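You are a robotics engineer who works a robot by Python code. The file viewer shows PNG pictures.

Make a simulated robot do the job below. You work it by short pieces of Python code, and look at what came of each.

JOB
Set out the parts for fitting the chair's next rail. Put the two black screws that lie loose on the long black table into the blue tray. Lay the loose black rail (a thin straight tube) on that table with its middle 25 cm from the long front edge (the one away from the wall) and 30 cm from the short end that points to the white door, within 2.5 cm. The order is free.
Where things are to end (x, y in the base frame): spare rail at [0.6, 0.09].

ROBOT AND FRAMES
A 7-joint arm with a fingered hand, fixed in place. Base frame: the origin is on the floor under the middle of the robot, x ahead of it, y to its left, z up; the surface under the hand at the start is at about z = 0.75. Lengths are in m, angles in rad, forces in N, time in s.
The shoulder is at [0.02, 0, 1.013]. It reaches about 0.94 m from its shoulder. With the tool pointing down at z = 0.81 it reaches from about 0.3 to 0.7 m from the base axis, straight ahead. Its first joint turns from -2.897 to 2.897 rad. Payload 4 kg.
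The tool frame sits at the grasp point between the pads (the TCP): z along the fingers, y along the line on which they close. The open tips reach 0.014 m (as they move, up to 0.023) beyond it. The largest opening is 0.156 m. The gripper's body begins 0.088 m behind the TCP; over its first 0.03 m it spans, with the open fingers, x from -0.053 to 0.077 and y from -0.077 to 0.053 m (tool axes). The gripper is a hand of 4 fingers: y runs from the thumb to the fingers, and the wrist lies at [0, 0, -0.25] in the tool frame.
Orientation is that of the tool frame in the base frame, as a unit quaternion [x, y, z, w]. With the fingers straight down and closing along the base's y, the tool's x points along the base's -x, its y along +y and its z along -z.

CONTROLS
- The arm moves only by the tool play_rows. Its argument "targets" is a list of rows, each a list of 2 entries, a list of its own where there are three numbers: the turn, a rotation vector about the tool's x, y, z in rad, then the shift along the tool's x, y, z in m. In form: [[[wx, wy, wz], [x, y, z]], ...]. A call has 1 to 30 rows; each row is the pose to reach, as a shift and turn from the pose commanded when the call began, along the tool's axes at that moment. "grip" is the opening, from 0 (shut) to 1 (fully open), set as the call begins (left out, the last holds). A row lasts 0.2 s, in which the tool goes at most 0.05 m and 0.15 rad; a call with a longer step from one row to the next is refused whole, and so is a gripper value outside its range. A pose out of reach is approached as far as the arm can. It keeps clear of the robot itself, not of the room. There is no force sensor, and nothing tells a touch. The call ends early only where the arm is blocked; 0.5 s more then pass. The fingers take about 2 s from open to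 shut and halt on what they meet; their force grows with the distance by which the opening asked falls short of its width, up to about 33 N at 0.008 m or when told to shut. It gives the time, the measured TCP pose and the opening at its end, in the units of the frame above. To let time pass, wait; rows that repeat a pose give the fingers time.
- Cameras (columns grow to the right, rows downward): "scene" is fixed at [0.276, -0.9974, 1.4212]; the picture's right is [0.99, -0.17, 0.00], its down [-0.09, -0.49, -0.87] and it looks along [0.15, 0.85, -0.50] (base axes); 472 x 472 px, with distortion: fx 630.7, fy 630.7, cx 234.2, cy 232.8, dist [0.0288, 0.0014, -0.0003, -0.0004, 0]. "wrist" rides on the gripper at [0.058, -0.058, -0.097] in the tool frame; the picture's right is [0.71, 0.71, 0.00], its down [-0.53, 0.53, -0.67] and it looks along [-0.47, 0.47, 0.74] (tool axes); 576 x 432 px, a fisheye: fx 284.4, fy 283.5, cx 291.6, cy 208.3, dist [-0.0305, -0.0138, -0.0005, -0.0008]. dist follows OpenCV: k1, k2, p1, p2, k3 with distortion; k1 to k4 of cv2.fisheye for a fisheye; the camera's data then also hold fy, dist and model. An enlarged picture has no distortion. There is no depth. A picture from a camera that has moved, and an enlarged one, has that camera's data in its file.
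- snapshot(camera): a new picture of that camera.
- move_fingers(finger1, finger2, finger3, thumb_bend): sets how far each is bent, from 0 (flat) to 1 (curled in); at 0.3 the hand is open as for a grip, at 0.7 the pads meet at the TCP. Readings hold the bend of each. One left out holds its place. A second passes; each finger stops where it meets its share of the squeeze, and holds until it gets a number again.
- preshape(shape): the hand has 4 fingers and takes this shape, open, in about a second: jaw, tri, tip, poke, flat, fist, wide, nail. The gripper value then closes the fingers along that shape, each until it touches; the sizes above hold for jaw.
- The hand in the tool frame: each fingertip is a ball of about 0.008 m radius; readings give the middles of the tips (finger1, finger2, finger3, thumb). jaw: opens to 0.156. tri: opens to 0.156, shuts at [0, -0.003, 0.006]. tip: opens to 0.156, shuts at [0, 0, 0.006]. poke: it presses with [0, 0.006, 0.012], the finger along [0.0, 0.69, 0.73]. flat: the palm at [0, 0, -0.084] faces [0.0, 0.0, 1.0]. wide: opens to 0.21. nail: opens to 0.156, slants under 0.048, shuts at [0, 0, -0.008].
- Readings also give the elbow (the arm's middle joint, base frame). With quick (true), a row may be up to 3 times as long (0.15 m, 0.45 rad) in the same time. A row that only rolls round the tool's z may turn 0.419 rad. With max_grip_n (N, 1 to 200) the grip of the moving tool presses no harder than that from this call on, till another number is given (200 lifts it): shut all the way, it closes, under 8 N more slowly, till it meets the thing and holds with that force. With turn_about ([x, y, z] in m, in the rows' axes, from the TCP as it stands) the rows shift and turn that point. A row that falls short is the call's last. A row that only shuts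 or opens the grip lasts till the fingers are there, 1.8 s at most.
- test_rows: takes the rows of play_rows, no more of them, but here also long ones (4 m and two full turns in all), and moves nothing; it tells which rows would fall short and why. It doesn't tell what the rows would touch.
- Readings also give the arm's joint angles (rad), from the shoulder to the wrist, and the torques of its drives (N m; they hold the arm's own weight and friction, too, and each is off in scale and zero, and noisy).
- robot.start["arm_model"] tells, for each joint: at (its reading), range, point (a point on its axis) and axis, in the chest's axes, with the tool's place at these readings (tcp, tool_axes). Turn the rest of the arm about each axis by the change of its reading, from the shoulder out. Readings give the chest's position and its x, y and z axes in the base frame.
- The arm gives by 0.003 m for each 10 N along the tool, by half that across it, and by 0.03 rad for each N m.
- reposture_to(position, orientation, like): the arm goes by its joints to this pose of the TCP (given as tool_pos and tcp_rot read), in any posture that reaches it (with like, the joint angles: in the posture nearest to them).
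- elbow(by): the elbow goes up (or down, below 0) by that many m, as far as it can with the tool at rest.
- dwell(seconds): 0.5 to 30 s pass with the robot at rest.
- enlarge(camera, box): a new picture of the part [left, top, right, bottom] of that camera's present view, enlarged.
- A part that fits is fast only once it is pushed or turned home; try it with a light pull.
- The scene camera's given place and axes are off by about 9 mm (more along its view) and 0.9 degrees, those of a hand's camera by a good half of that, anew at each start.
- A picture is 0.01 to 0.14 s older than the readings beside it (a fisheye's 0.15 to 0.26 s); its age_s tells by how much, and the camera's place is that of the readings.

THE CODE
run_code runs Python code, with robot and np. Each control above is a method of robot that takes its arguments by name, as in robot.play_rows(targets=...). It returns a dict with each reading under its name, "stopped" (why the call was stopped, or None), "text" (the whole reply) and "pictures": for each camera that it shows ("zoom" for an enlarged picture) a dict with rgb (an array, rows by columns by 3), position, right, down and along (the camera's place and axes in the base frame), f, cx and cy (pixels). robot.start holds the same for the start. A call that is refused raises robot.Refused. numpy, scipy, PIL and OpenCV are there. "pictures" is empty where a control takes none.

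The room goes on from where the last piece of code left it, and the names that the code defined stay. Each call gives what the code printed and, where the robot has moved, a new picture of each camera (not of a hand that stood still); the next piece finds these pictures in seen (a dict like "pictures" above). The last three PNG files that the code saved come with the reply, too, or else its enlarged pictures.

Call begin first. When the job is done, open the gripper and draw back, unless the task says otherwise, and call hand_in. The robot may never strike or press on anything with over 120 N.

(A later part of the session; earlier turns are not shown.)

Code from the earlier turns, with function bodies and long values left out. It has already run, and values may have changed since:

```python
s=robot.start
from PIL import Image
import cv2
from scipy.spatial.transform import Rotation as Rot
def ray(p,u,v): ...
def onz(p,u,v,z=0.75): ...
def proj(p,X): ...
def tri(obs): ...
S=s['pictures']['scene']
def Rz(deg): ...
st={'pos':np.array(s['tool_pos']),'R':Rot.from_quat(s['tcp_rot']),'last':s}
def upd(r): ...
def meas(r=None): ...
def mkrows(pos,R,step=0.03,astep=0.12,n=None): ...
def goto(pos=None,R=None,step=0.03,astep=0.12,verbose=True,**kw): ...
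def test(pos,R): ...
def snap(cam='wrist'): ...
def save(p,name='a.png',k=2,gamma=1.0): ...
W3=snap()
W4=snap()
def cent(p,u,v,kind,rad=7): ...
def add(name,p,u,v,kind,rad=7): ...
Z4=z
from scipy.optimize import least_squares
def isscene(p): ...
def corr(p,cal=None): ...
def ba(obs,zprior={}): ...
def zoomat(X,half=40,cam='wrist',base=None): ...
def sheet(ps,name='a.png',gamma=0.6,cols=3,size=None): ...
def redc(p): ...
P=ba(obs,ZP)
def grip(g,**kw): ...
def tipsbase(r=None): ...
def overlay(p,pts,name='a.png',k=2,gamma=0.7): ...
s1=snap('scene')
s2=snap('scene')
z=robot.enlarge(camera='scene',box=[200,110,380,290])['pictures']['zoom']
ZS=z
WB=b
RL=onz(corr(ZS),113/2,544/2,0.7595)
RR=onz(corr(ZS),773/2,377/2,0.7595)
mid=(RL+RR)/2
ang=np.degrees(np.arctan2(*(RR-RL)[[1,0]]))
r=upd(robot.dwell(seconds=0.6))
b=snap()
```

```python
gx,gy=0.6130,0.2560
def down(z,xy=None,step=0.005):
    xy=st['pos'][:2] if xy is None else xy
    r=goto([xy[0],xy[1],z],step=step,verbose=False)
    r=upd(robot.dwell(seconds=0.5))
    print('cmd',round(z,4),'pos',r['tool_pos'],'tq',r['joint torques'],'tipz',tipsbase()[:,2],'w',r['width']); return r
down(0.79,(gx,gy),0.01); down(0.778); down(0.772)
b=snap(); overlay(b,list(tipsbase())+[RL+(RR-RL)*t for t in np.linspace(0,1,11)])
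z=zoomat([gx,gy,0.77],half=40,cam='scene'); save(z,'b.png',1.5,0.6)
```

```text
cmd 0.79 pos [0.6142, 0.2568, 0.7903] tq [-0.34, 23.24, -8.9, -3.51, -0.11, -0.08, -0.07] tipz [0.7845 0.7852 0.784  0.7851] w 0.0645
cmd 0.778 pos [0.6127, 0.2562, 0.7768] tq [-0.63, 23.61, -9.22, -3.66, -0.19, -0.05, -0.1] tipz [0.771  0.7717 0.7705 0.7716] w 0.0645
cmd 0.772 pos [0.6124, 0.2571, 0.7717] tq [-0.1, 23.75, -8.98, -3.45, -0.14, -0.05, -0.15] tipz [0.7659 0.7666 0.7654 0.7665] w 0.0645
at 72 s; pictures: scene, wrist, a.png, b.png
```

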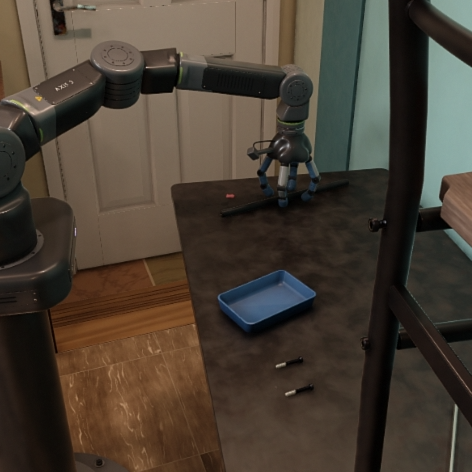

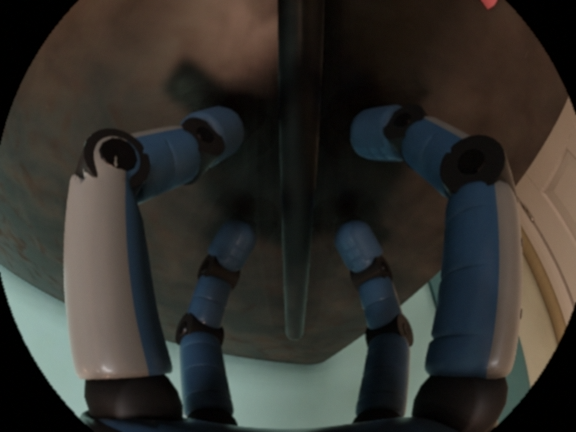

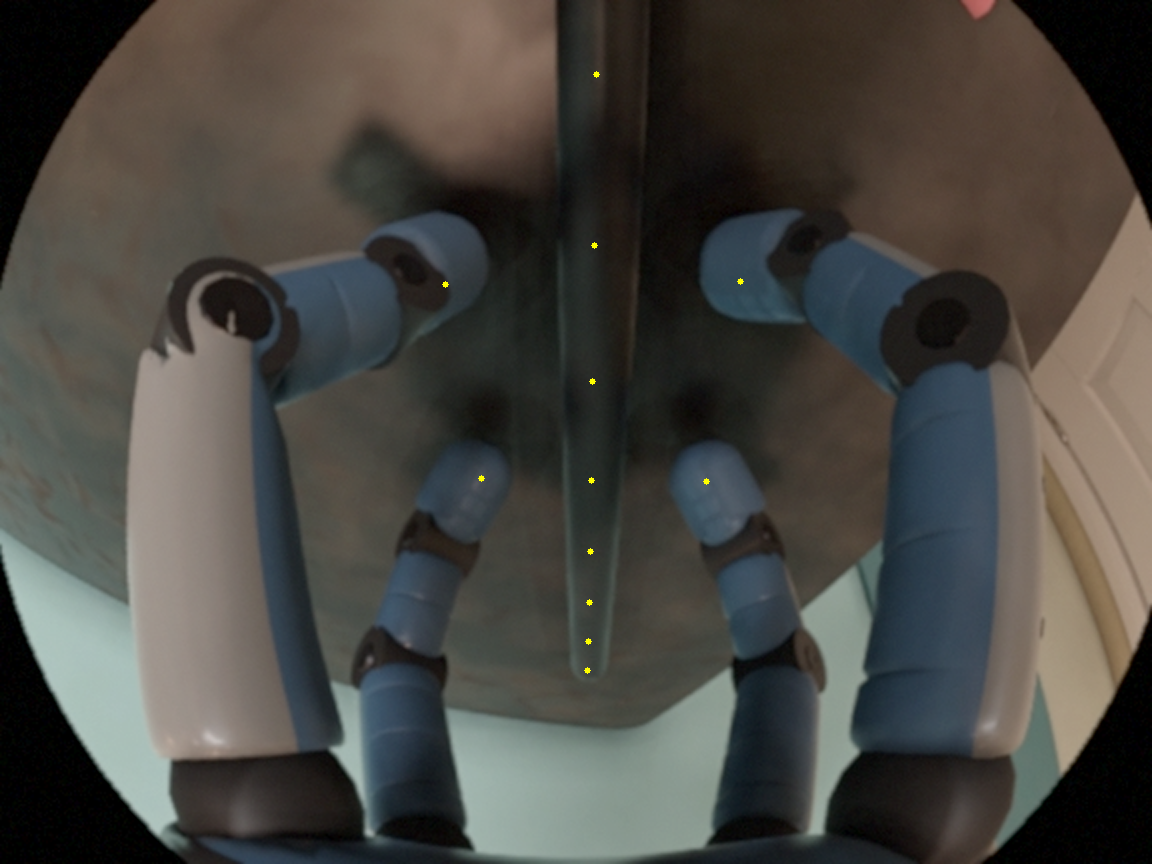

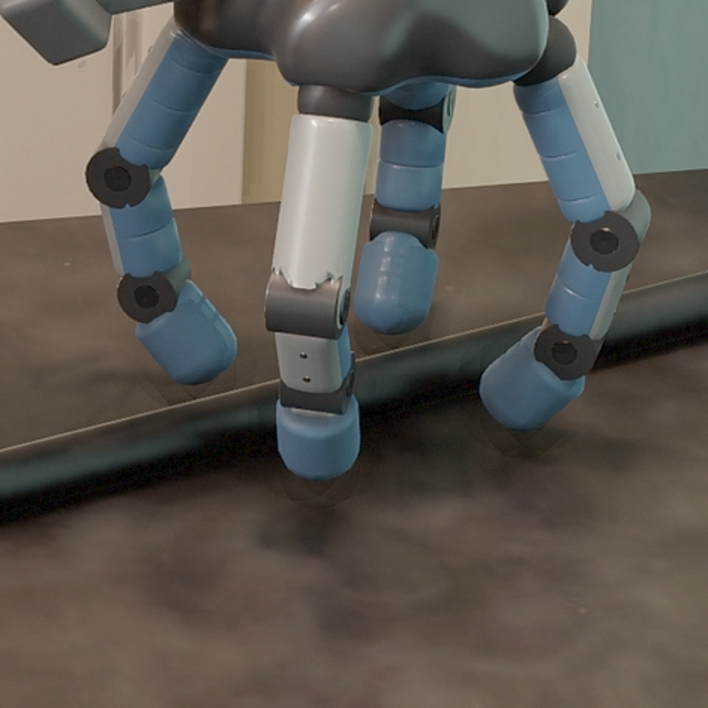

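```python
t0=st['last']['joint torques'][1]
for z in (0.769,0.7675,0.766,0.7645,0.763,0.7615):
    r=down(z)
    if r['joint torques'][1]<t0-1.5: print('touch'); break
z=zoomat([gx,gy,0.77],half=40,cam='scene'); save(z,'b.png',1.5,0.6)
```

```text
cmd 0.769 pos [0.6133, 0.256, 0.7686] tq [0.03, 23.48, -9.0, -3.55, -0.12, -0.03, -0.07] tipz [0.7628 0.7635 0.7623 0.7634] w 0.0645
cmd 0.7675 pos [0.6131, 0.2554, 0.7681] tq [-0.32, 23.63, -9.12, -3.21, -0.14, -0.06, -0.1] tipz [0.7623 0.763  0.7618 0.7629] w 0.0645
cmd 0.766 pos [0.6119, 0.2566, 0.7664] tq [0.1, 23.51, -9.21, -3.62, -0.1, -0.05, -0.12] tipz [0.7606 0.7613 0.7601 0.7612] w 0.0645
cmd 0.7645 pos [0.6138, 0.2574, 0.7658] tq [-0.61, 22.32, -8.2, -3.26, -0.05, -0.14, -0.08] tipz [0.7599 0.7594 0.7596 0.7606] w 0.0649
cmd 0.763 pos [0.6141, 0.2574, 0.7657] tq [-0.96, 20.98, -8.07, -2.54, -0.03, -0.07, -0.11] tipz [0.7594 0.7593 0.759  0.7605] w 0.065
touch
at 77 s; pictures: scene, wrist, b.png
```

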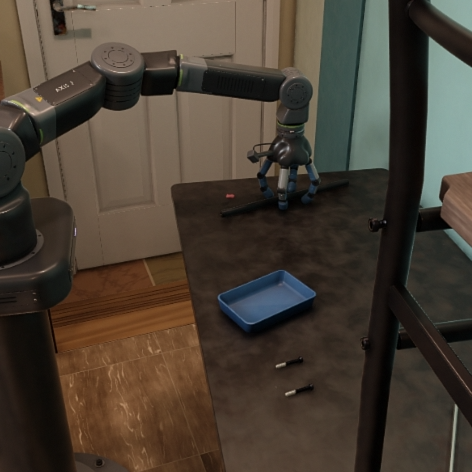

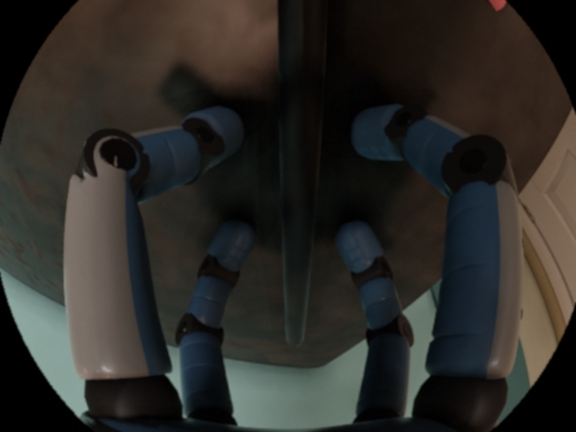

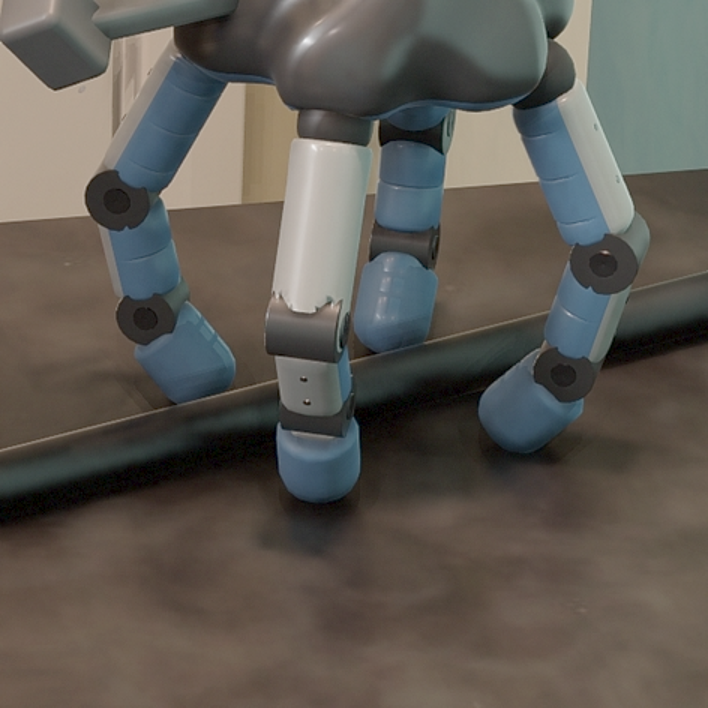

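```python
down(0.7663)
grip(0.3)
r=grip(0.0,max_grip_n=15)
r=upd(robot.dwell(seconds=1.0)); print(r['tool_pos'],r['width'],r['fingertips'],r['joint torques']); print(tipsbase())
z=zoomat([gx,gy,0.77],half=40,cam='scene'); save(z,'b.png',1.5,0.6)
save(snap(),'a.png',2,0.6)
```

```text
cmd 0.7663 pos [0.614, 0.2575, 0.7659] tq [0.1, 22.99, -8.72, -3.48, -0.17, -0.08, -0.05] tipz [0.7597 0.7595 0.7601 0.7607] w 0.0656
g 0.3 w 0.0459 bend [0.58, 0.58, 0.58, 0.58] tips [[0.0321, -0.0003, 0.0073], [0.0002, 0.0316, 0.0068], [-0.0318, -0.0006, 0.0059], [-0.0001, -0.0306, 0.0058]] None
g 0.0 w 0.0219 bend [0.68, 0.68, 0.7, 0.65] tips [[0.0136, 0.0052, 0.0038], [0.0041, 0.0141, 0.0026], [-0.0118, -0.0039, 0.0035], [0.0002, -0.015, 0.0054]] None
[0.6129, 0.2575, 0.766] 0.0215 [[0.0143, 0.0036, 0.0032], [0.0023, 0.0141, 0.0026], [-0.0118, -0.0039, 0.0035], [0.0002, -0.015, 0.0054]] [-0.89, 22.82, -8.57, -2.72, 0.0, 0.15, -0.07]
[[0.6017 0.2672 0.7629]
 [0.6172 0.2711 0.7634]
 [0.6217 0.2487 0.7624]
 [0.6059 0.2442 0.7606]]
at 83 s; pictures: scene, wrist, b.png, a.png
```

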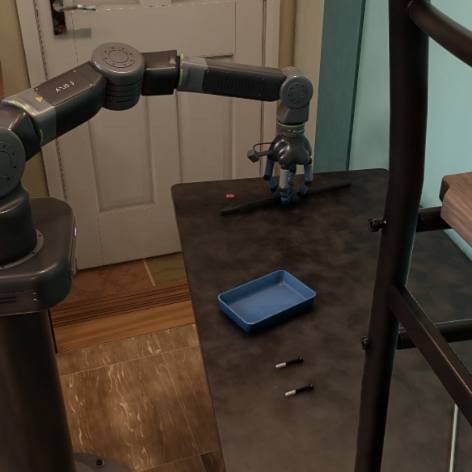

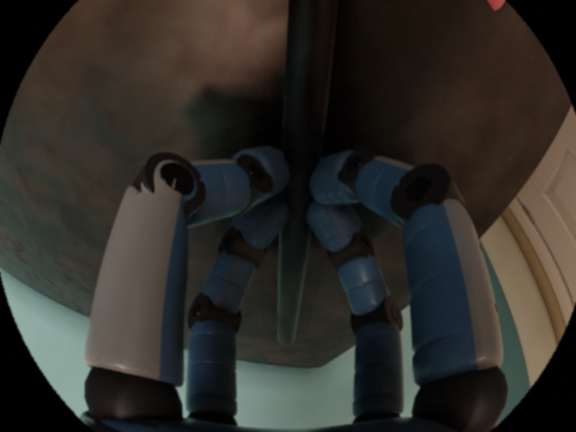

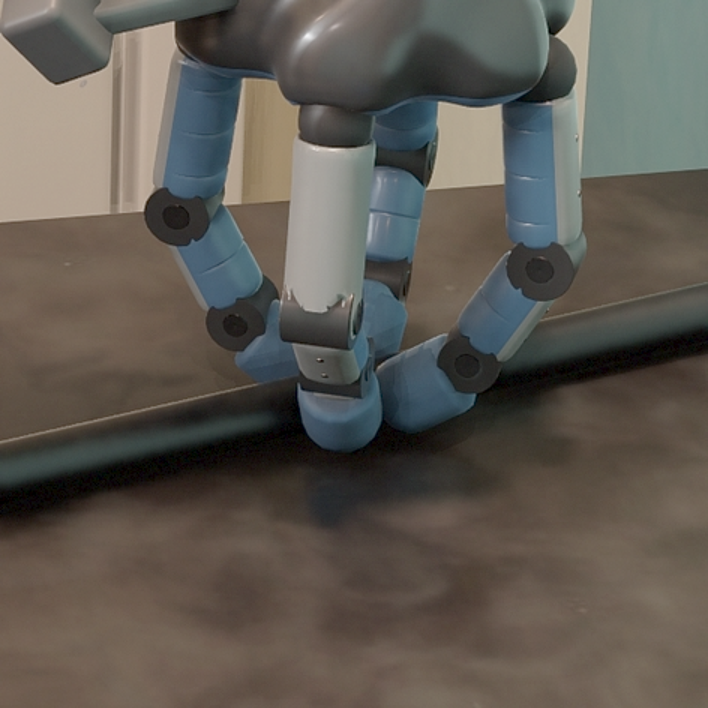

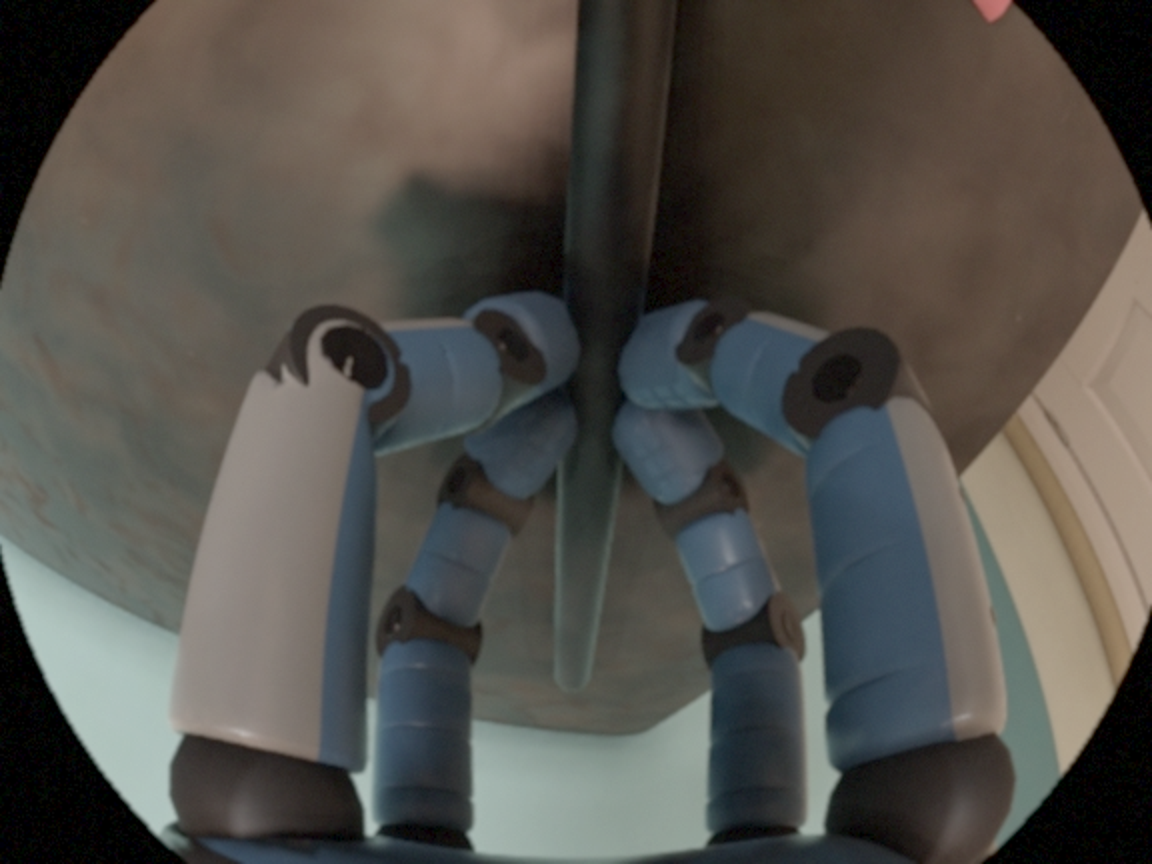

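```python
def railends(name='c.png'):
    z=robot.enlarge(camera='scene',box=[200,130,380,310])['pictures']['zoom']; save(z,name,2,0.6); return z
down(0.7725,step=0.002)
print(st['last']['fingertips'])
z=zoomat([gx,gy,0.77],half=40,cam='scene'); save(z,'b.png',1.5,0.6)
save(snap(),'a.png',2,0.6); ZS=railends()
```

```text
cmd 0.7725 pos [0.6118, 0.2553, 0.7718] tq [-0.11, 24.17, -9.51, -4.49, -0.04, 0.0, -0.11] tipz [0.7673 0.7688 0.7678 0.7679] w 0.0218
[[0.014, 0.0055, 0.0046], [0.0028, 0.0145, 0.0031], [-0.0132, -0.0038, 0.0039], [0.0001, -0.0138, 0.0039]]
at 85 s; pictures: scene, wrist, b.png, a.png, c.png
```

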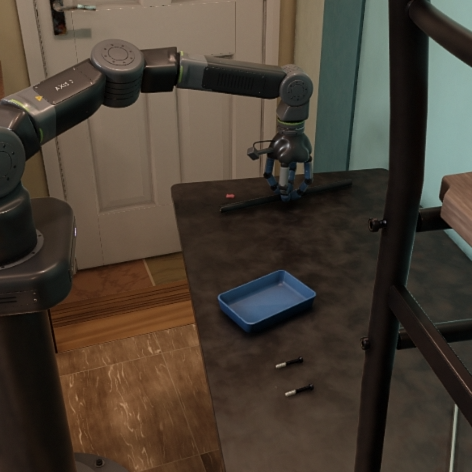

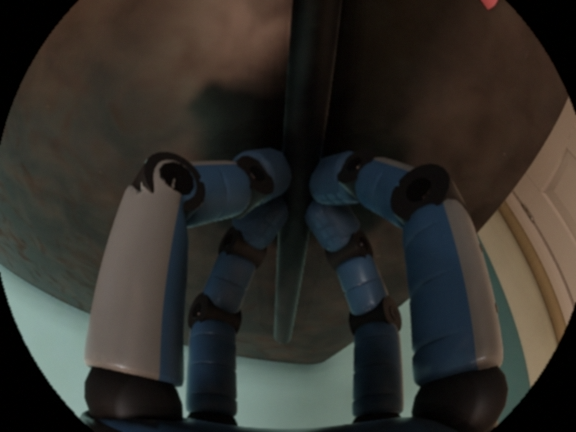

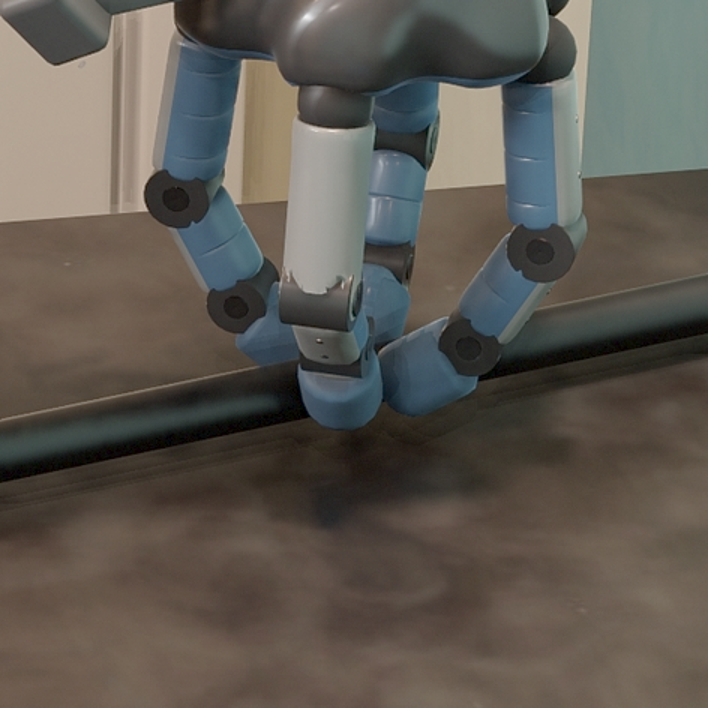

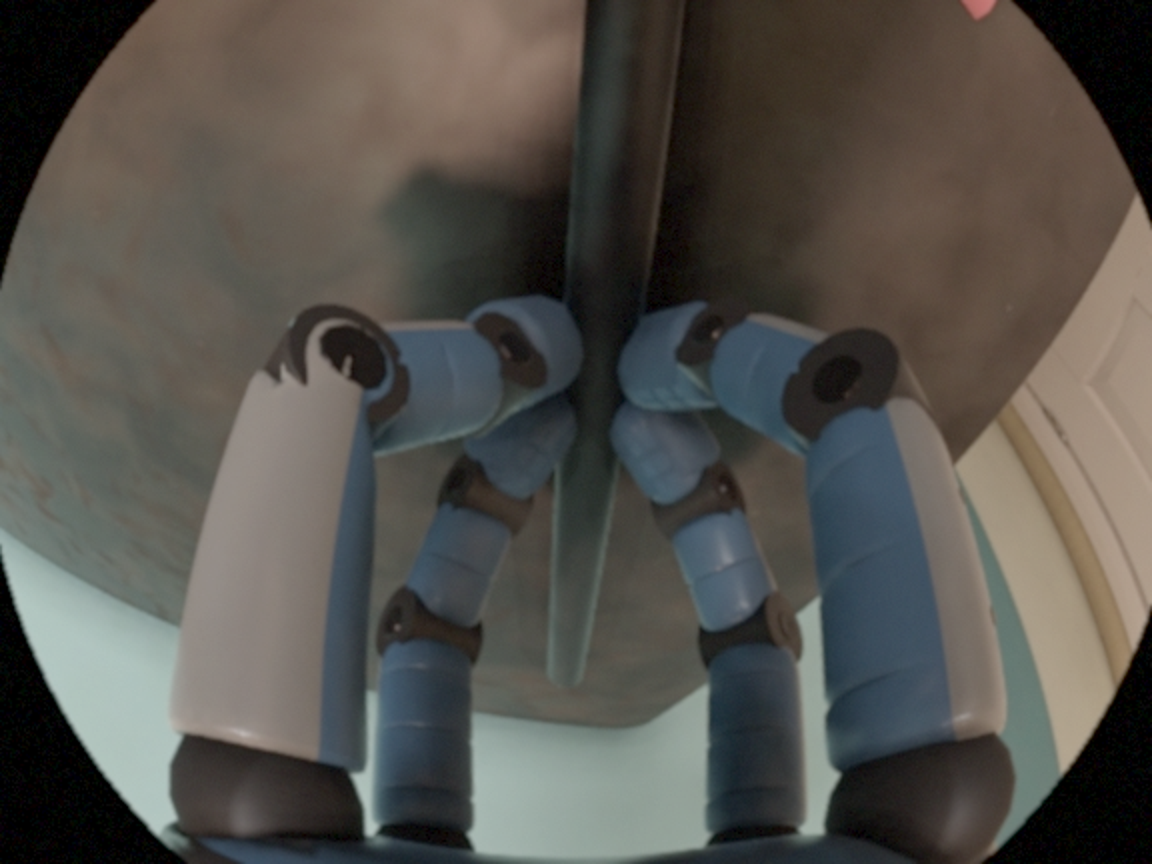

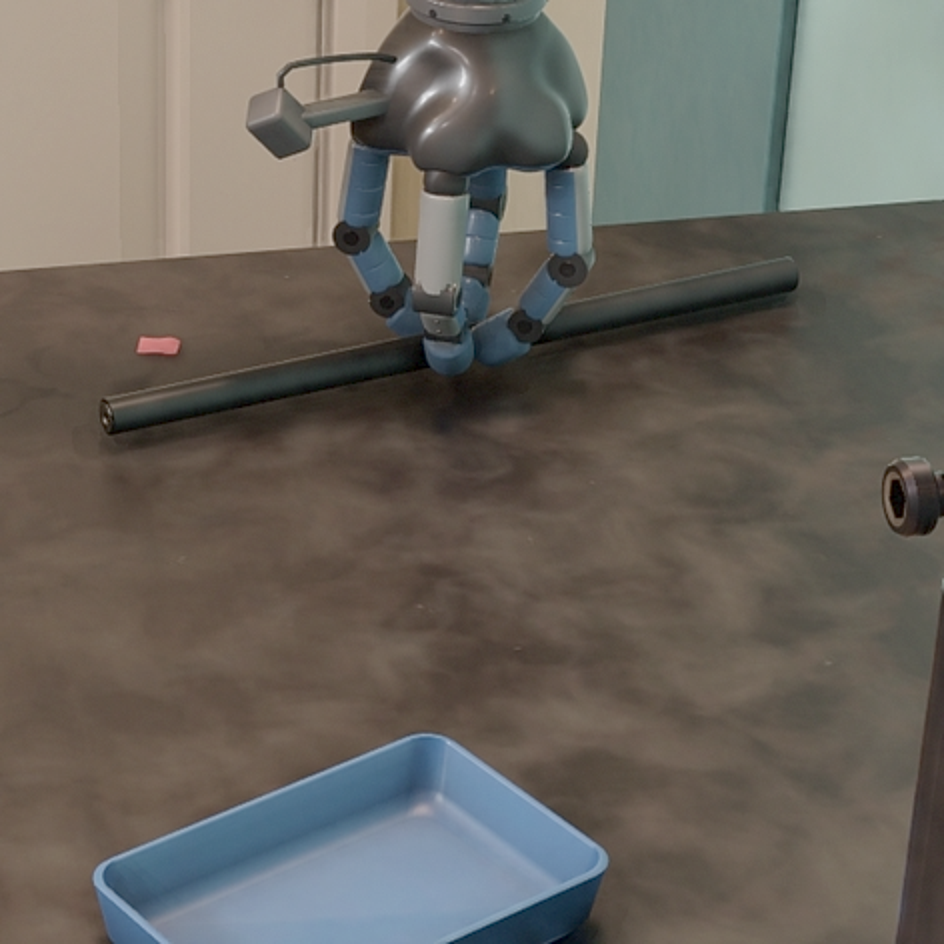

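```python
a_=onz(corr(ZS),107/2,416/2,0.7645);b_=onz(corr(ZS),791/2,274/2,0.7645); print(a_,b_,(a_+b_)/2,np.degrees(np.arctan2(*(b_-a_)[[1,0]])))
down(0.776,step=0.002)
r=goto([0.607,0.175,0.776],Rz(ang-45-7),step=0.008,astep=0.03)
print(r['fingertips'])
if r['width']>0.018:
    r=goto([0.601,0.09,0.776],Rz(ang-45-14),step=0.008,astep=0.03)
r=upd(robot.dwell(seconds=0.6)); print(r['width'],r['fingertips'])
save(snap(),'a.png',2,0.6); 
ZS=robot.enlarge(camera='scene',box=[205,140,405,340])['pictures']['zoom']; save(ZS,'c.png',2,0.6)
```

```text
[0.4514 0.2146 0.7645] [0.7796 0.2978 0.7645] [0.6155 0.2562 0.7645] 14.227066673845046
cmd 0.776 pos [0.6131, 0.256, 0.7757] tq [-0.37, 24.15, -9.4, -3.7, -0.03, -0.01, -0.07] tipz [0.7712 0.7727 0.7717 0.7718] w 0.0216
t 89.3 pos [0.6073 0.1763 0.776 ] err [0.0003 0.0013 0.    ] rerr [ 0.005   0.0027 -0.0026] w 0.0218 q [2.272, -1.285, 1.944, 1.189, -1.979, -1.353, 1.936] elbow [0.2521, 0.2199, 1.0906]
[[0.014, 0.0055, 0.0046], [0.0022, 0.0155, 0.0045], [-0.0132, -0.0038, 0.0039], [0.0001, -0.0138, 0.0039]]
t 92.1 pos [0.6016 0.0908 0.7753] err [ 0.0006  0.0008 -0.0007] rerr [ 0.0044  0.0005 -0.0007] w 0.0222 q [2.332, -1.262, 1.918, 1.333, -1.962, -1.328, 1.859] elbow [0.2635, 0.2007, 1.0994]
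0.0222 [[0.014, 0.0055, 0.0046], [0.0022, 0.0155, 0.0045], [-0.0132, -0.0038, 0.0039], [0.0003, -0.015, 0.0041]]
at 93 s; pictures: scene, wrist, a.png, c.png
```

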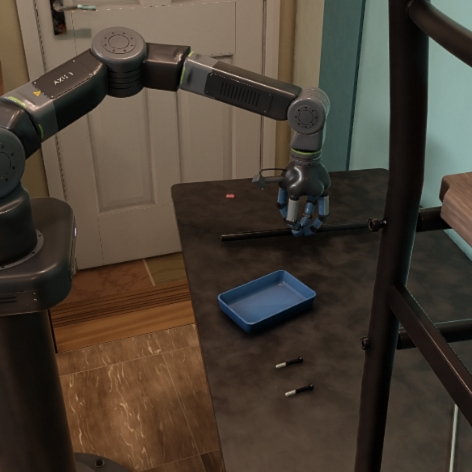

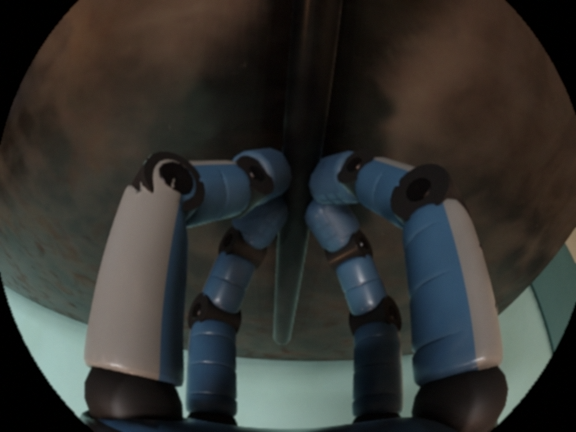

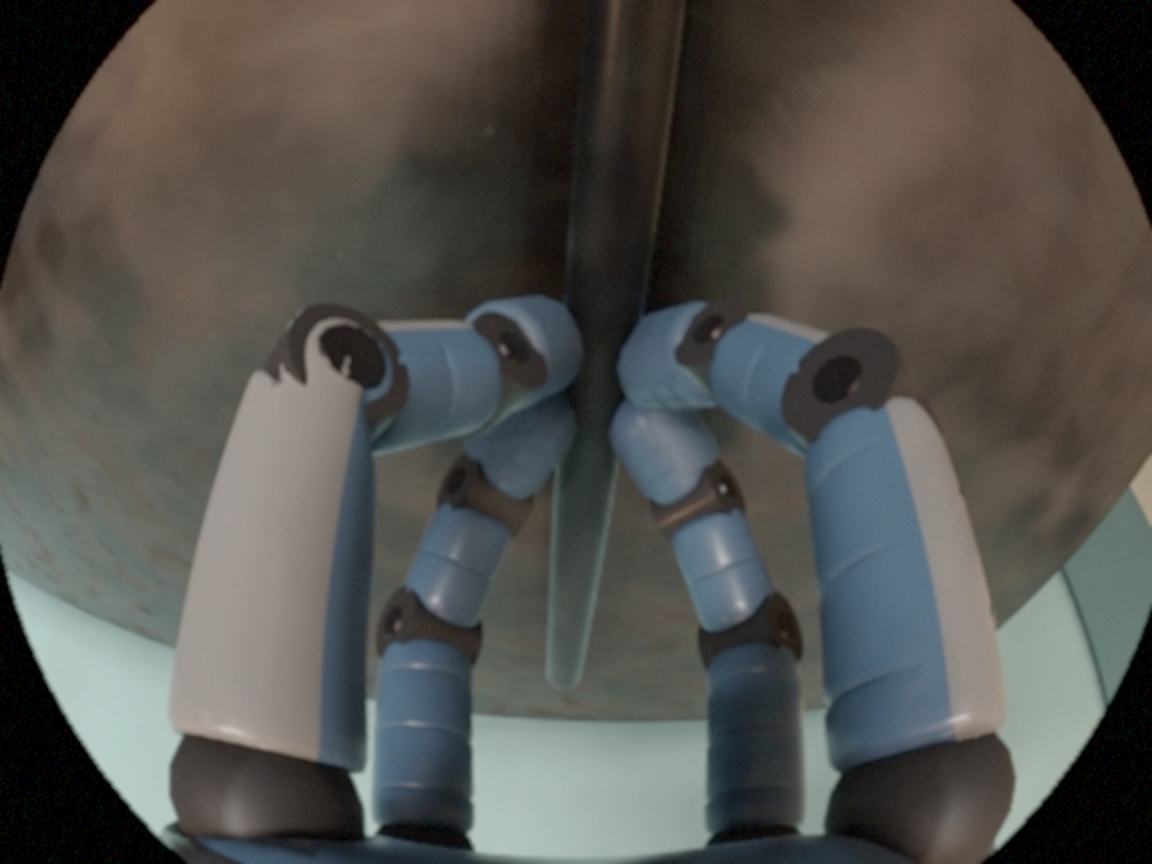

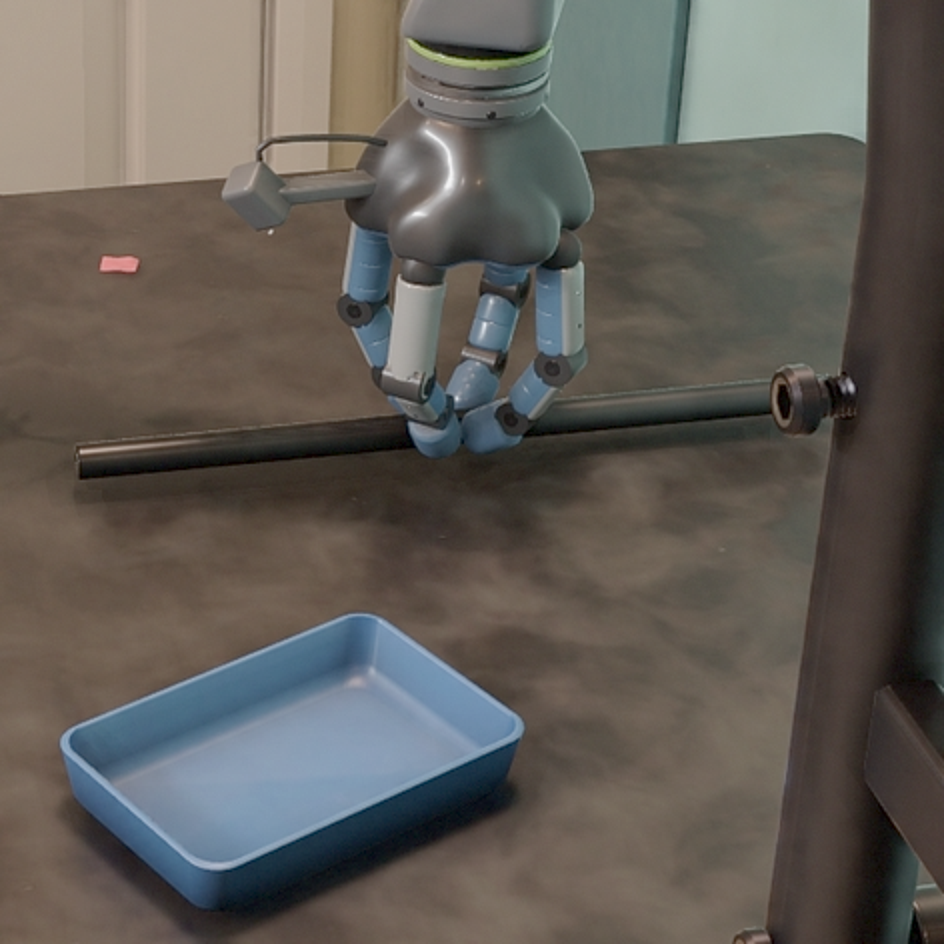

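```python
down(0.769,step=0.002); down(0.7668,step=0.001)
grip(0.0,max_grip_n=4); robot.dwell(seconds=0.5)
grip(0.2); robot.dwell(seconds=0.5)
p1=snap()
grip(0.28); robot.dwell(seconds=1.0)
p2=snap()
sheet([p1,p2],gamma=0.6)
```

```text
cmd 0.769 pos [0.6016, 0.091, 0.7675] tq [-0.38, 21.22, -11.06, -3.59, -0.14, -0.08, -0.1] tipz [0.763  0.763  0.7635 0.7634] w 0.022
cmd 0.7668 pos [0.6015, 0.0901, 0.7666] tq [-0.12, 20.56, -10.23, -3.34, -0.21, -0.11, -0.08] tipz [0.7621 0.7621 0.7626 0.7625] w 0.0219
g 0.0 w 0.02 bend [0.67, 0.67, 0.68, 0.65] tips [[0.0156, 0.0044, 0.0045], [0.0018, 0.0152, 0.0056], [-0.0137, -0.003, 0.004], [0.0004, -0.0153, 0.0054]] None
g 0.2 w 0.0307 bend [0.63, 0.63, 0.63, 0.62] tips [[0.0227, 0.0015, 0.006], [0.0015, 0.0219, 0.0057], [-0.0225, -0.0013, 0.0061], [-0.0006, -0.0236, 0.0062]] None
g 0.28 w 0.0424 bend [0.59, 0.59, 0.59, 0.59] tips [[0.0293, -0.0005, 0.0059], [0.0001, 0.0295, 0.0057], [-0.0305, 0.0003, 0.0054], [0.0, -0.0289, 0.006]] None
tile 576 432
at 102 s; pictures: scene, wrist, a.png
```

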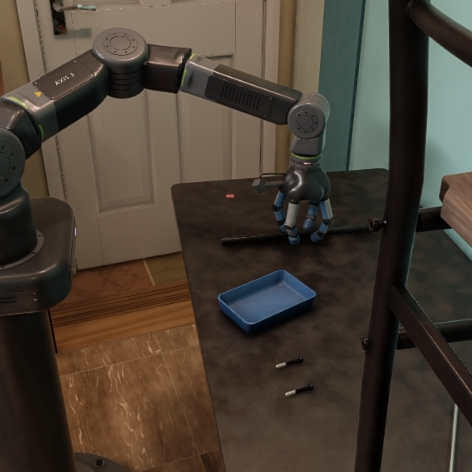

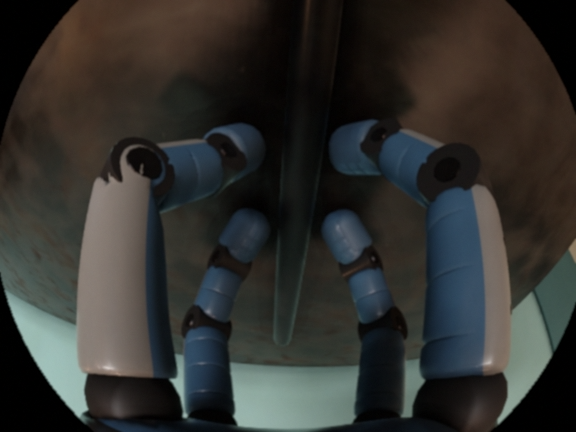

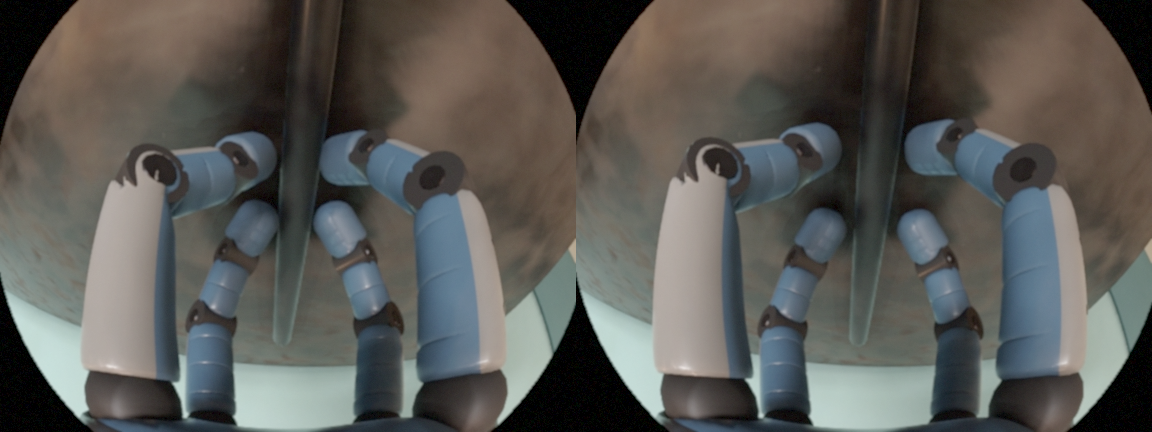

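```python
grip(0.42)
goto([0.601,0.09,0.81],step=0.008); goto([0.56,0.09,0.98],Rz(0),step=0.025)
robot.dwell(seconds=0.6)
b=snap(); overlay(b,[[0.43,0.09,0.7595],[0.6,0.09,0.7595],[0.77,0.09,0.7595]])
AM=s['arm_model']; CH=np.array([0,0,1.0125])
def fk(q):
    Rm=np.eye(3); t=np.zeros(3); pts=[]
    for i in range(7):
        p=np.array(AM['point'][i]); pts.append(Rm@p+t+CH)
        Ri=Rot.from_rotvec(np.array(AM['axis'][i])*(q[i]-AM['at'][i])).as_matrix()
        t=t+Rm@(p-Ri@p); Rm=Rm@Ri
    return Rm@np.array(AM['tcp'])+t+CH,Rot.from_matrix(Rm@np.array(AM['tool_axes']).T),np.array(pts)
print(fk(st['last']['joint angles'])[0],st['last']['tool_pos'])
rng=np.array(AM['range'])
def ik(pos,R,q0):
    def f(q):
        p,Rq,_=fk(q); return np.r_[(p-pos)*10,(Rq*R.inv()).as_rotvec()*3,0.02*(q-q0)]
    so=least_squares(f,np.clip(q0,rng[:,0]+.06,rng[:,1]-.06),bounds=(rng[:,0]+.05,rng[:,1]-.05)); return so.x,np.linalg.norm(so.fun[:6])
q=np.array(st['last']['joint angles']); qf=q.copy(); qf[0]-=np.pi; qf[1]*=-1; qf[2]-=np.pi
for q0 in (q,qf):
    for pos,R in [([0.5,0,1.05],Rz(0)),([0.483,-0.34,0.752],Rz(12)),([0.483,-0.28,0.752],Rz(12)),([0.49,-0.1,0.76],Rz(-64)),([0.49,-0.1,0.76],Rz(116))]:
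        x,e=ik(np.array(pos),R,q0); print(pos,np.round(x,2),round(e,3),fk(x)[2][3])
```

```text
g 0.42 w 0.0644 bend [0.53, 0.53, 0.53, 0.54] tips [[0.0409, -0.0002, 0.0062], [-0.0002, 0.0405, 0.0054], [-0.0409, 0.0002, 0.0063], [-0.0003, -0.0415, 0.0075]] None
t 104.2 pos [0.6018 0.0888 0.8082] err [ 0.0008 -0.0012 -0.0018] rerr [0.0033 0.0031 0.0012] w 0.0647 q [2.325, -1.215, 1.887, 1.325, -2.0, -1.375, 1.869] elbow [0.2564, 0.2017, 1.1151]
t 106.1 pos [0.5603 0.0894 0.9792] err [ 0.0003 -0.0006 -0.0008] rerr [-0.004 -0.004  0.   ] w 0.0647 q [2.218, -0.908, 1.761, 1.337, -2.257, -1.562, 1.225] elbow [0.2054, 0.1877, 1.2082]
[0.5605 0.0887 0.9797] [0.5603, 0.0894, 0.9792]
[0.5, 0, 1.05] [ 2.17 -0.73  1.59  1.48 -2.41 -1.62  1.05] 0.0 [0.1738 0.1598 1.2539]
[0.483, -0.34, 0.752] [ 2.81 -1.42  1.71  1.68 -1.7  -1.3   0.03] 0.556 [0.3372 0.0694 1.0576]
[0.483, -0.28, 0.752] [ 2.81 -1.42  1.73  1.63 -1.72 -1.38  0.08] 0.127 [0.3373 0.0695 1.057 ]
[0.49, -0.1, 0.76] [ 2.43 -1.18  1.86  1.83 -1.9  -1.21  1.69] 0.0 [0.2744 0.1722 1.127 ]
[0.49, -0.1, 0.76] [ 2.74 -0.75  2.38  1.83 -2.45 -0.84 -1.16] 0.001 [0.2535 0.0712 1.2314]
[0.5, 0, 1.05] [-0.97  0.73 -1.55  1.48 -2.41 -1.62  1.05] 0.0 [0.1738 0.1598 1.2539]
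[0.483, -0.34, 0.752] [-0.03  1.21 -1.12  1.41 -2.03 -1.22  0.15] 0.0 [ 0.331  -0.0258  1.1131]
[0.483, -0.28, 0.752] [-0.19  1.15 -1.13  1.57 -2.03 -1.17  0.17] 0.0 [0.3249 0.0245 1.1305]
[0.49, -0.1, 0.76] [-0.71  1.18 -1.28  1.83 -1.9  -1.21  1.69] 0.0 [0.2744 0.1722 1.127 ]
[0.49, -0.1, 0.76] [-0.4   0.75 -0.76  1.83 -2.45 -0.84 -1.16] 0.001 [0.2535 0.0711 1.2314]
at 107 s; pictures: scene, wrist, a.png
```

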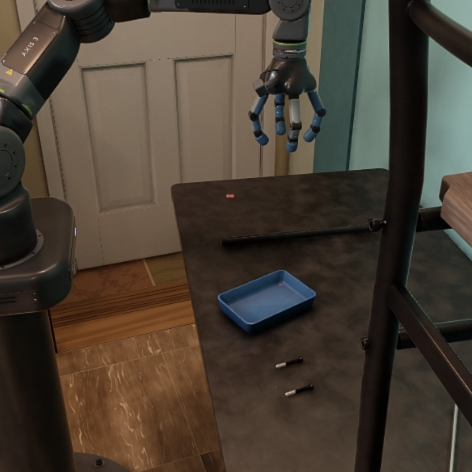

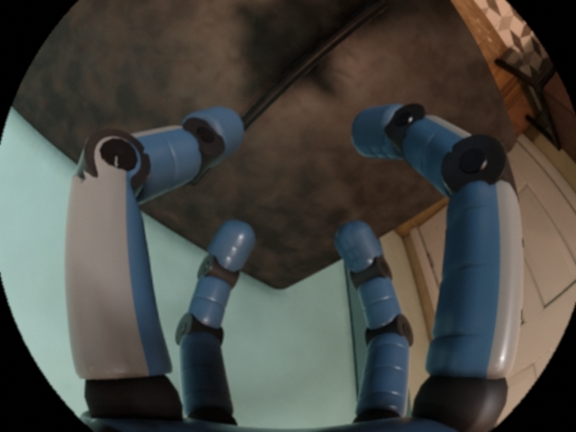

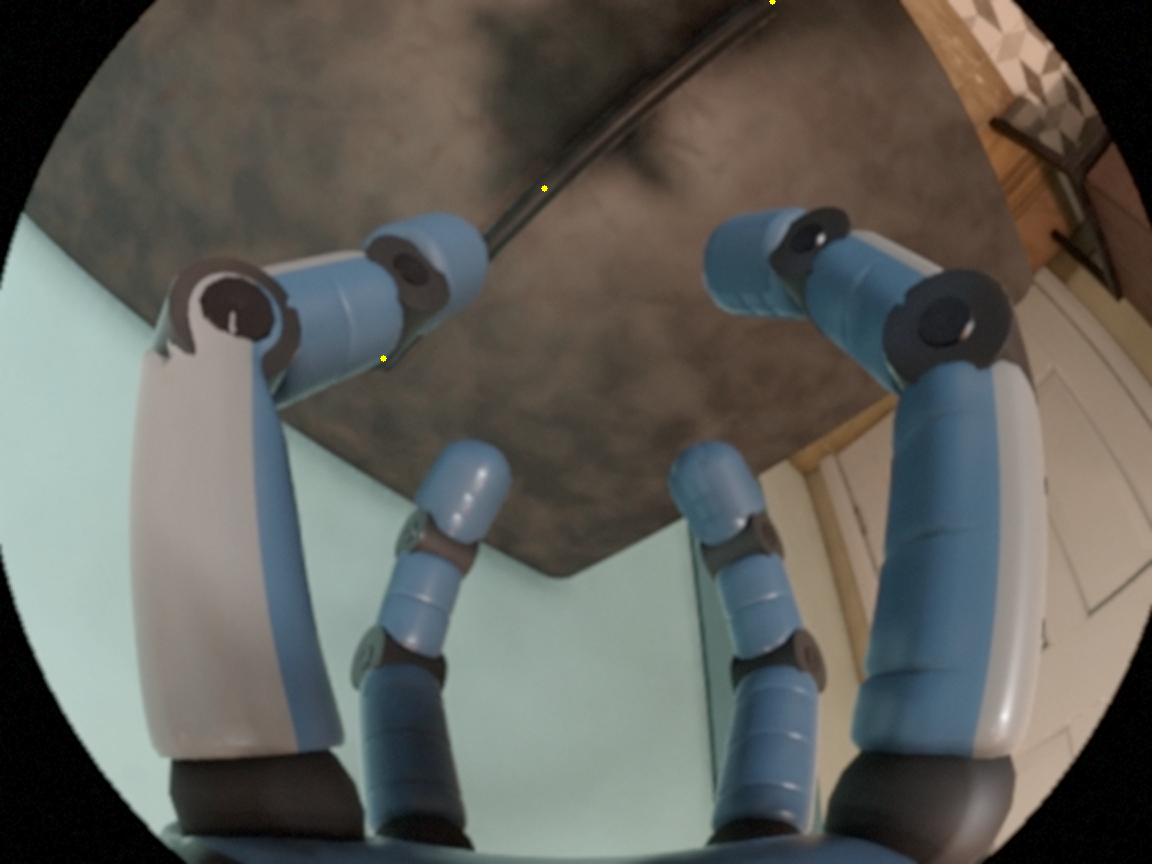

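```python
goto([0.45,0.08,1.12],Rz(0),grip=0.6)
q=np.array(st['last']['joint angles']); qf=q.copy(); qf[0]-=np.pi; qf[1]*=-1; qf[2]-=np.pi
print(qf)
for t in np.linspace(0,1,9):
    p,R_,pts=fk(q+(qf-q)*t); print(round(t,2),p,pts[3],pts[5])
```

```text
t 108.4 pos [0.4484 0.0811 1.1171] err [-0.0016  0.0011 -0.0029] rerr [-0.002  0.     0.   ] w 0.0932 q [1.843, -0.641, 1.426, 1.468, -2.499, -1.738, 1.246] elbow [0.105, 0.1748, 1.2793]
[-1.2986  0.641  -1.7156  1.468  -2.499  -1.738   1.246 ]
0.0 [0.4496 0.0806 1.117 ] [0.1067 0.1736 1.2768] [0.4493 0.081  1.3674]
0.12 [0.4105 0.0822 1.2191] [0.0357 0.1366 1.3101] [0.3569 0.0461 1.461 ]
0.25 [0.3864 0.0476 1.2684] [0.0029 0.0756 1.331 ] [ 0.3121 -0.0365  1.4923]
0.38 [0.3942 0.0057 1.2614] [0.0128 0.0172 1.3398] [ 0.3278 -0.118   1.4688]
0.5 [ 0.4225 -0.0165  1.2118] [ 0.0541 -0.0151  1.3382] [ 0.3819 -0.1604  1.4126]
0.62 [ 0.449  -0.0133  1.1458] [ 0.1053 -0.0089  1.3289] [ 0.441  -0.1533  1.3533]
0.75 [0.462  0.0057 1.0937] [0.1425 0.0347 1.3146] [ 0.4813 -0.1045  1.3177]
0.88 [0.4629 0.035  1.0803] [0.1464 0.1026 1.2971] [ 0.4893 -0.0235  1.3224]
1.0 [0.4496 0.0806 1.117 ] [0.1068 0.1735 1.2768] [0.4494 0.081  1.3674]
at 108 s; pictures: scene, wrist
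```

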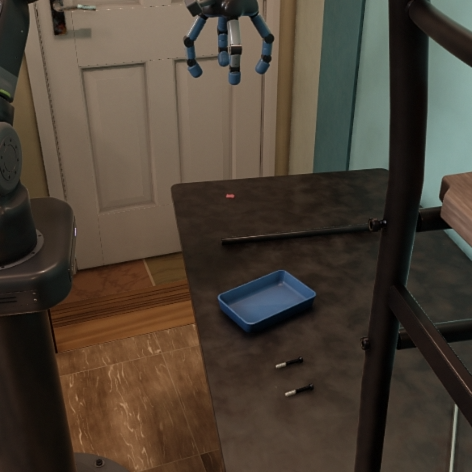

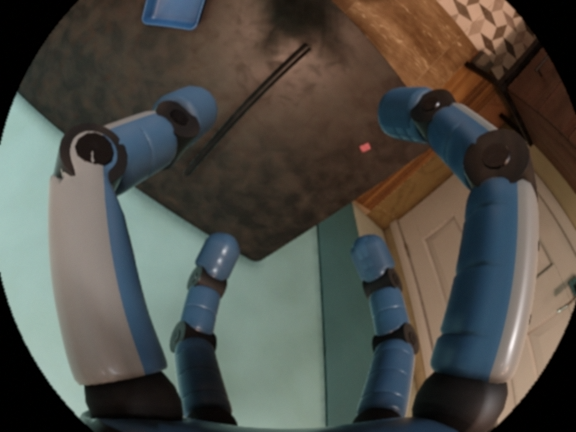

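```python
try:
    r=upd(robot.reposture_to(position=[0.45,0.08,1.12],orientation=[0,1,0,0],like=[float(x) for x in qf]))
    print(r['text'])
    st['pos'],st['R']=np.array([0.45,0.08,1.12]),Rz(0)
except robot.Refused as e: print(e)
```

```text
time: 116.3
tool_pos: [0.4486, 0.0801, 1.1203]
tcp_rot: [-0.001, 1.0, 0.0, -0.002]
width: 0.0933
shape: jaw
bend: [0.46, 0.46, 0.46, 0.46]
fingertips: [[0.0548, -0.0007, 0.0055], [0.001, 0.0543, 0.0052], [-0.0553, 0.0002, 0.006], [-0.0007, -0.0531, 0.0064]]
joint angles: [-1.29, 0.642, -1.716, 1.459, -2.494, -1.749, 1.237]
joint torques: [0.21, -10.32, -7.56, -6.4, -0.16, -0.05, -0.14]
elbow: [0.1074, 0.1723, 1.2745]
chest position: [-0.0002, 0.0001, 1.0125]
chest axes: [[1.0, 0.0, 0.0], [0.0, 1.0, 0.0], [0.0, 0.0, 1.0]]
at 116 s; pictures: scene, wrist
```

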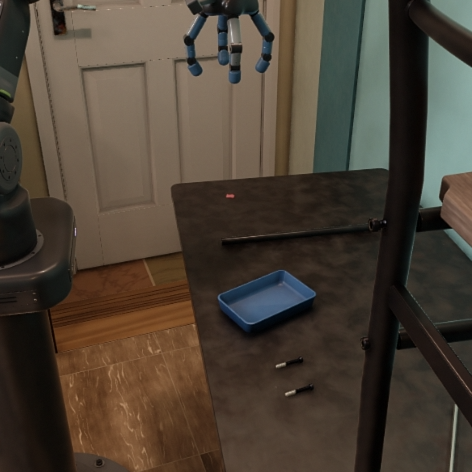

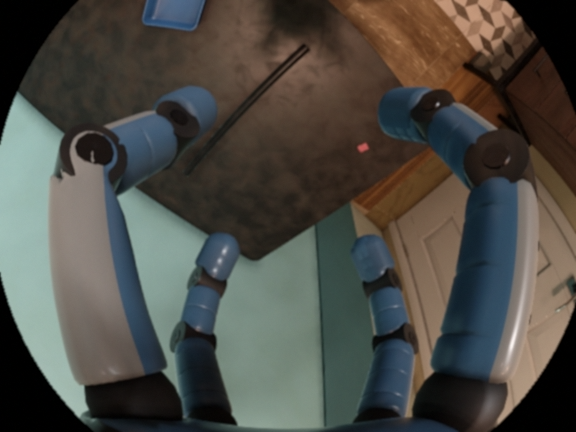

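```python
c=corr(Z4)
for n,(a_,b_) in dict(s1=((677,542),(502,749)),s2=((452,147),(270,408))).items():
    A=onz(c,a_[0]/1.5,a_[1]/1.5,0.7545);B=onz(c,b_[0]/1.5,b_[1]/1.5,0.7565); print(n,A,B,(A+B)/2,np.linalg.norm(A-B),np.degrees(np.arctan2(*(B-A)[[1,0]])))
rim=[tri([(corr(W3),*a_),(corr(W4),*b_),(corr(S),*c_)]) for a_,b_,c_ in [((484/2,55/2),(745/2,215/2),(750/3,973/3)),((600/2,256/2),(601/2,399/2),(947/3,880/3)),((741/2,203/2),(714/2,454/2),(845/3,810/3))]]
print(rim)
r=goto([0.48,-0.15,0.98],Rz(6),grip=1.0)
r=upd(robot.preshape(shape='nail'))
r=goto([0.483,-0.283,0.87],Rz(12),step=0.02)
r=upd(robot.dwell(seconds=0.6))
b=snap(); save(b,'a.png',2,0.7)
Z5=zoomat([0.483,-0.283,0.755],half=45,base=b); save(Z5,'b.png',1.5,0.7)
```

```text
s1 [ 0.4598 -0.2883  0.7545] [ 0.5018 -0.2797  0.7565] [ 0.4808 -0.284   0.7555] 0.04294413956373297 11.661785348114943
s2 [ 0.4598 -0.3473  0.7545] [ 0.5014 -0.3395  0.7565] [ 0.4806 -0.3434  0.7555] 0.04236589785598286 10.709671594295813
[(array([ 0.4346, -0.2088,  0.7767]), [0.0021, 0.0028, 0.0008]), (array([ 0.5626, -0.1461,  0.7768]), [0.0007, 0.0022, 0.0018]), (array([ 0.5234, -0.0634,  0.7774]), [0.0004, 0.0011, 0.0007])]
t 118.8 pos [ 0.4793 -0.149   0.9826] err [-0.0007  0.001   0.0026] rerr [ 0.0041 -0.0018 -0.0027] w 0.1547 q [-0.648, 0.689, -1.388, 1.623, -2.454, -1.415, 0.654] elbow [0.2103, 0.0975, 1.2593]
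t 122.1 pos [ 0.4845 -0.283   0.8707] err [0.0015 0.     0.0007] rerr [ 0.002   0.0002 -0.0012] w 0.1545 q [-0.173, 0.895, -1.127, 1.506, -2.311, -1.276, 0.305] elbow [0.2865, 0.01, 1.2055]
at 123 s; pictures: scene, wrist, a.png, b.png
```

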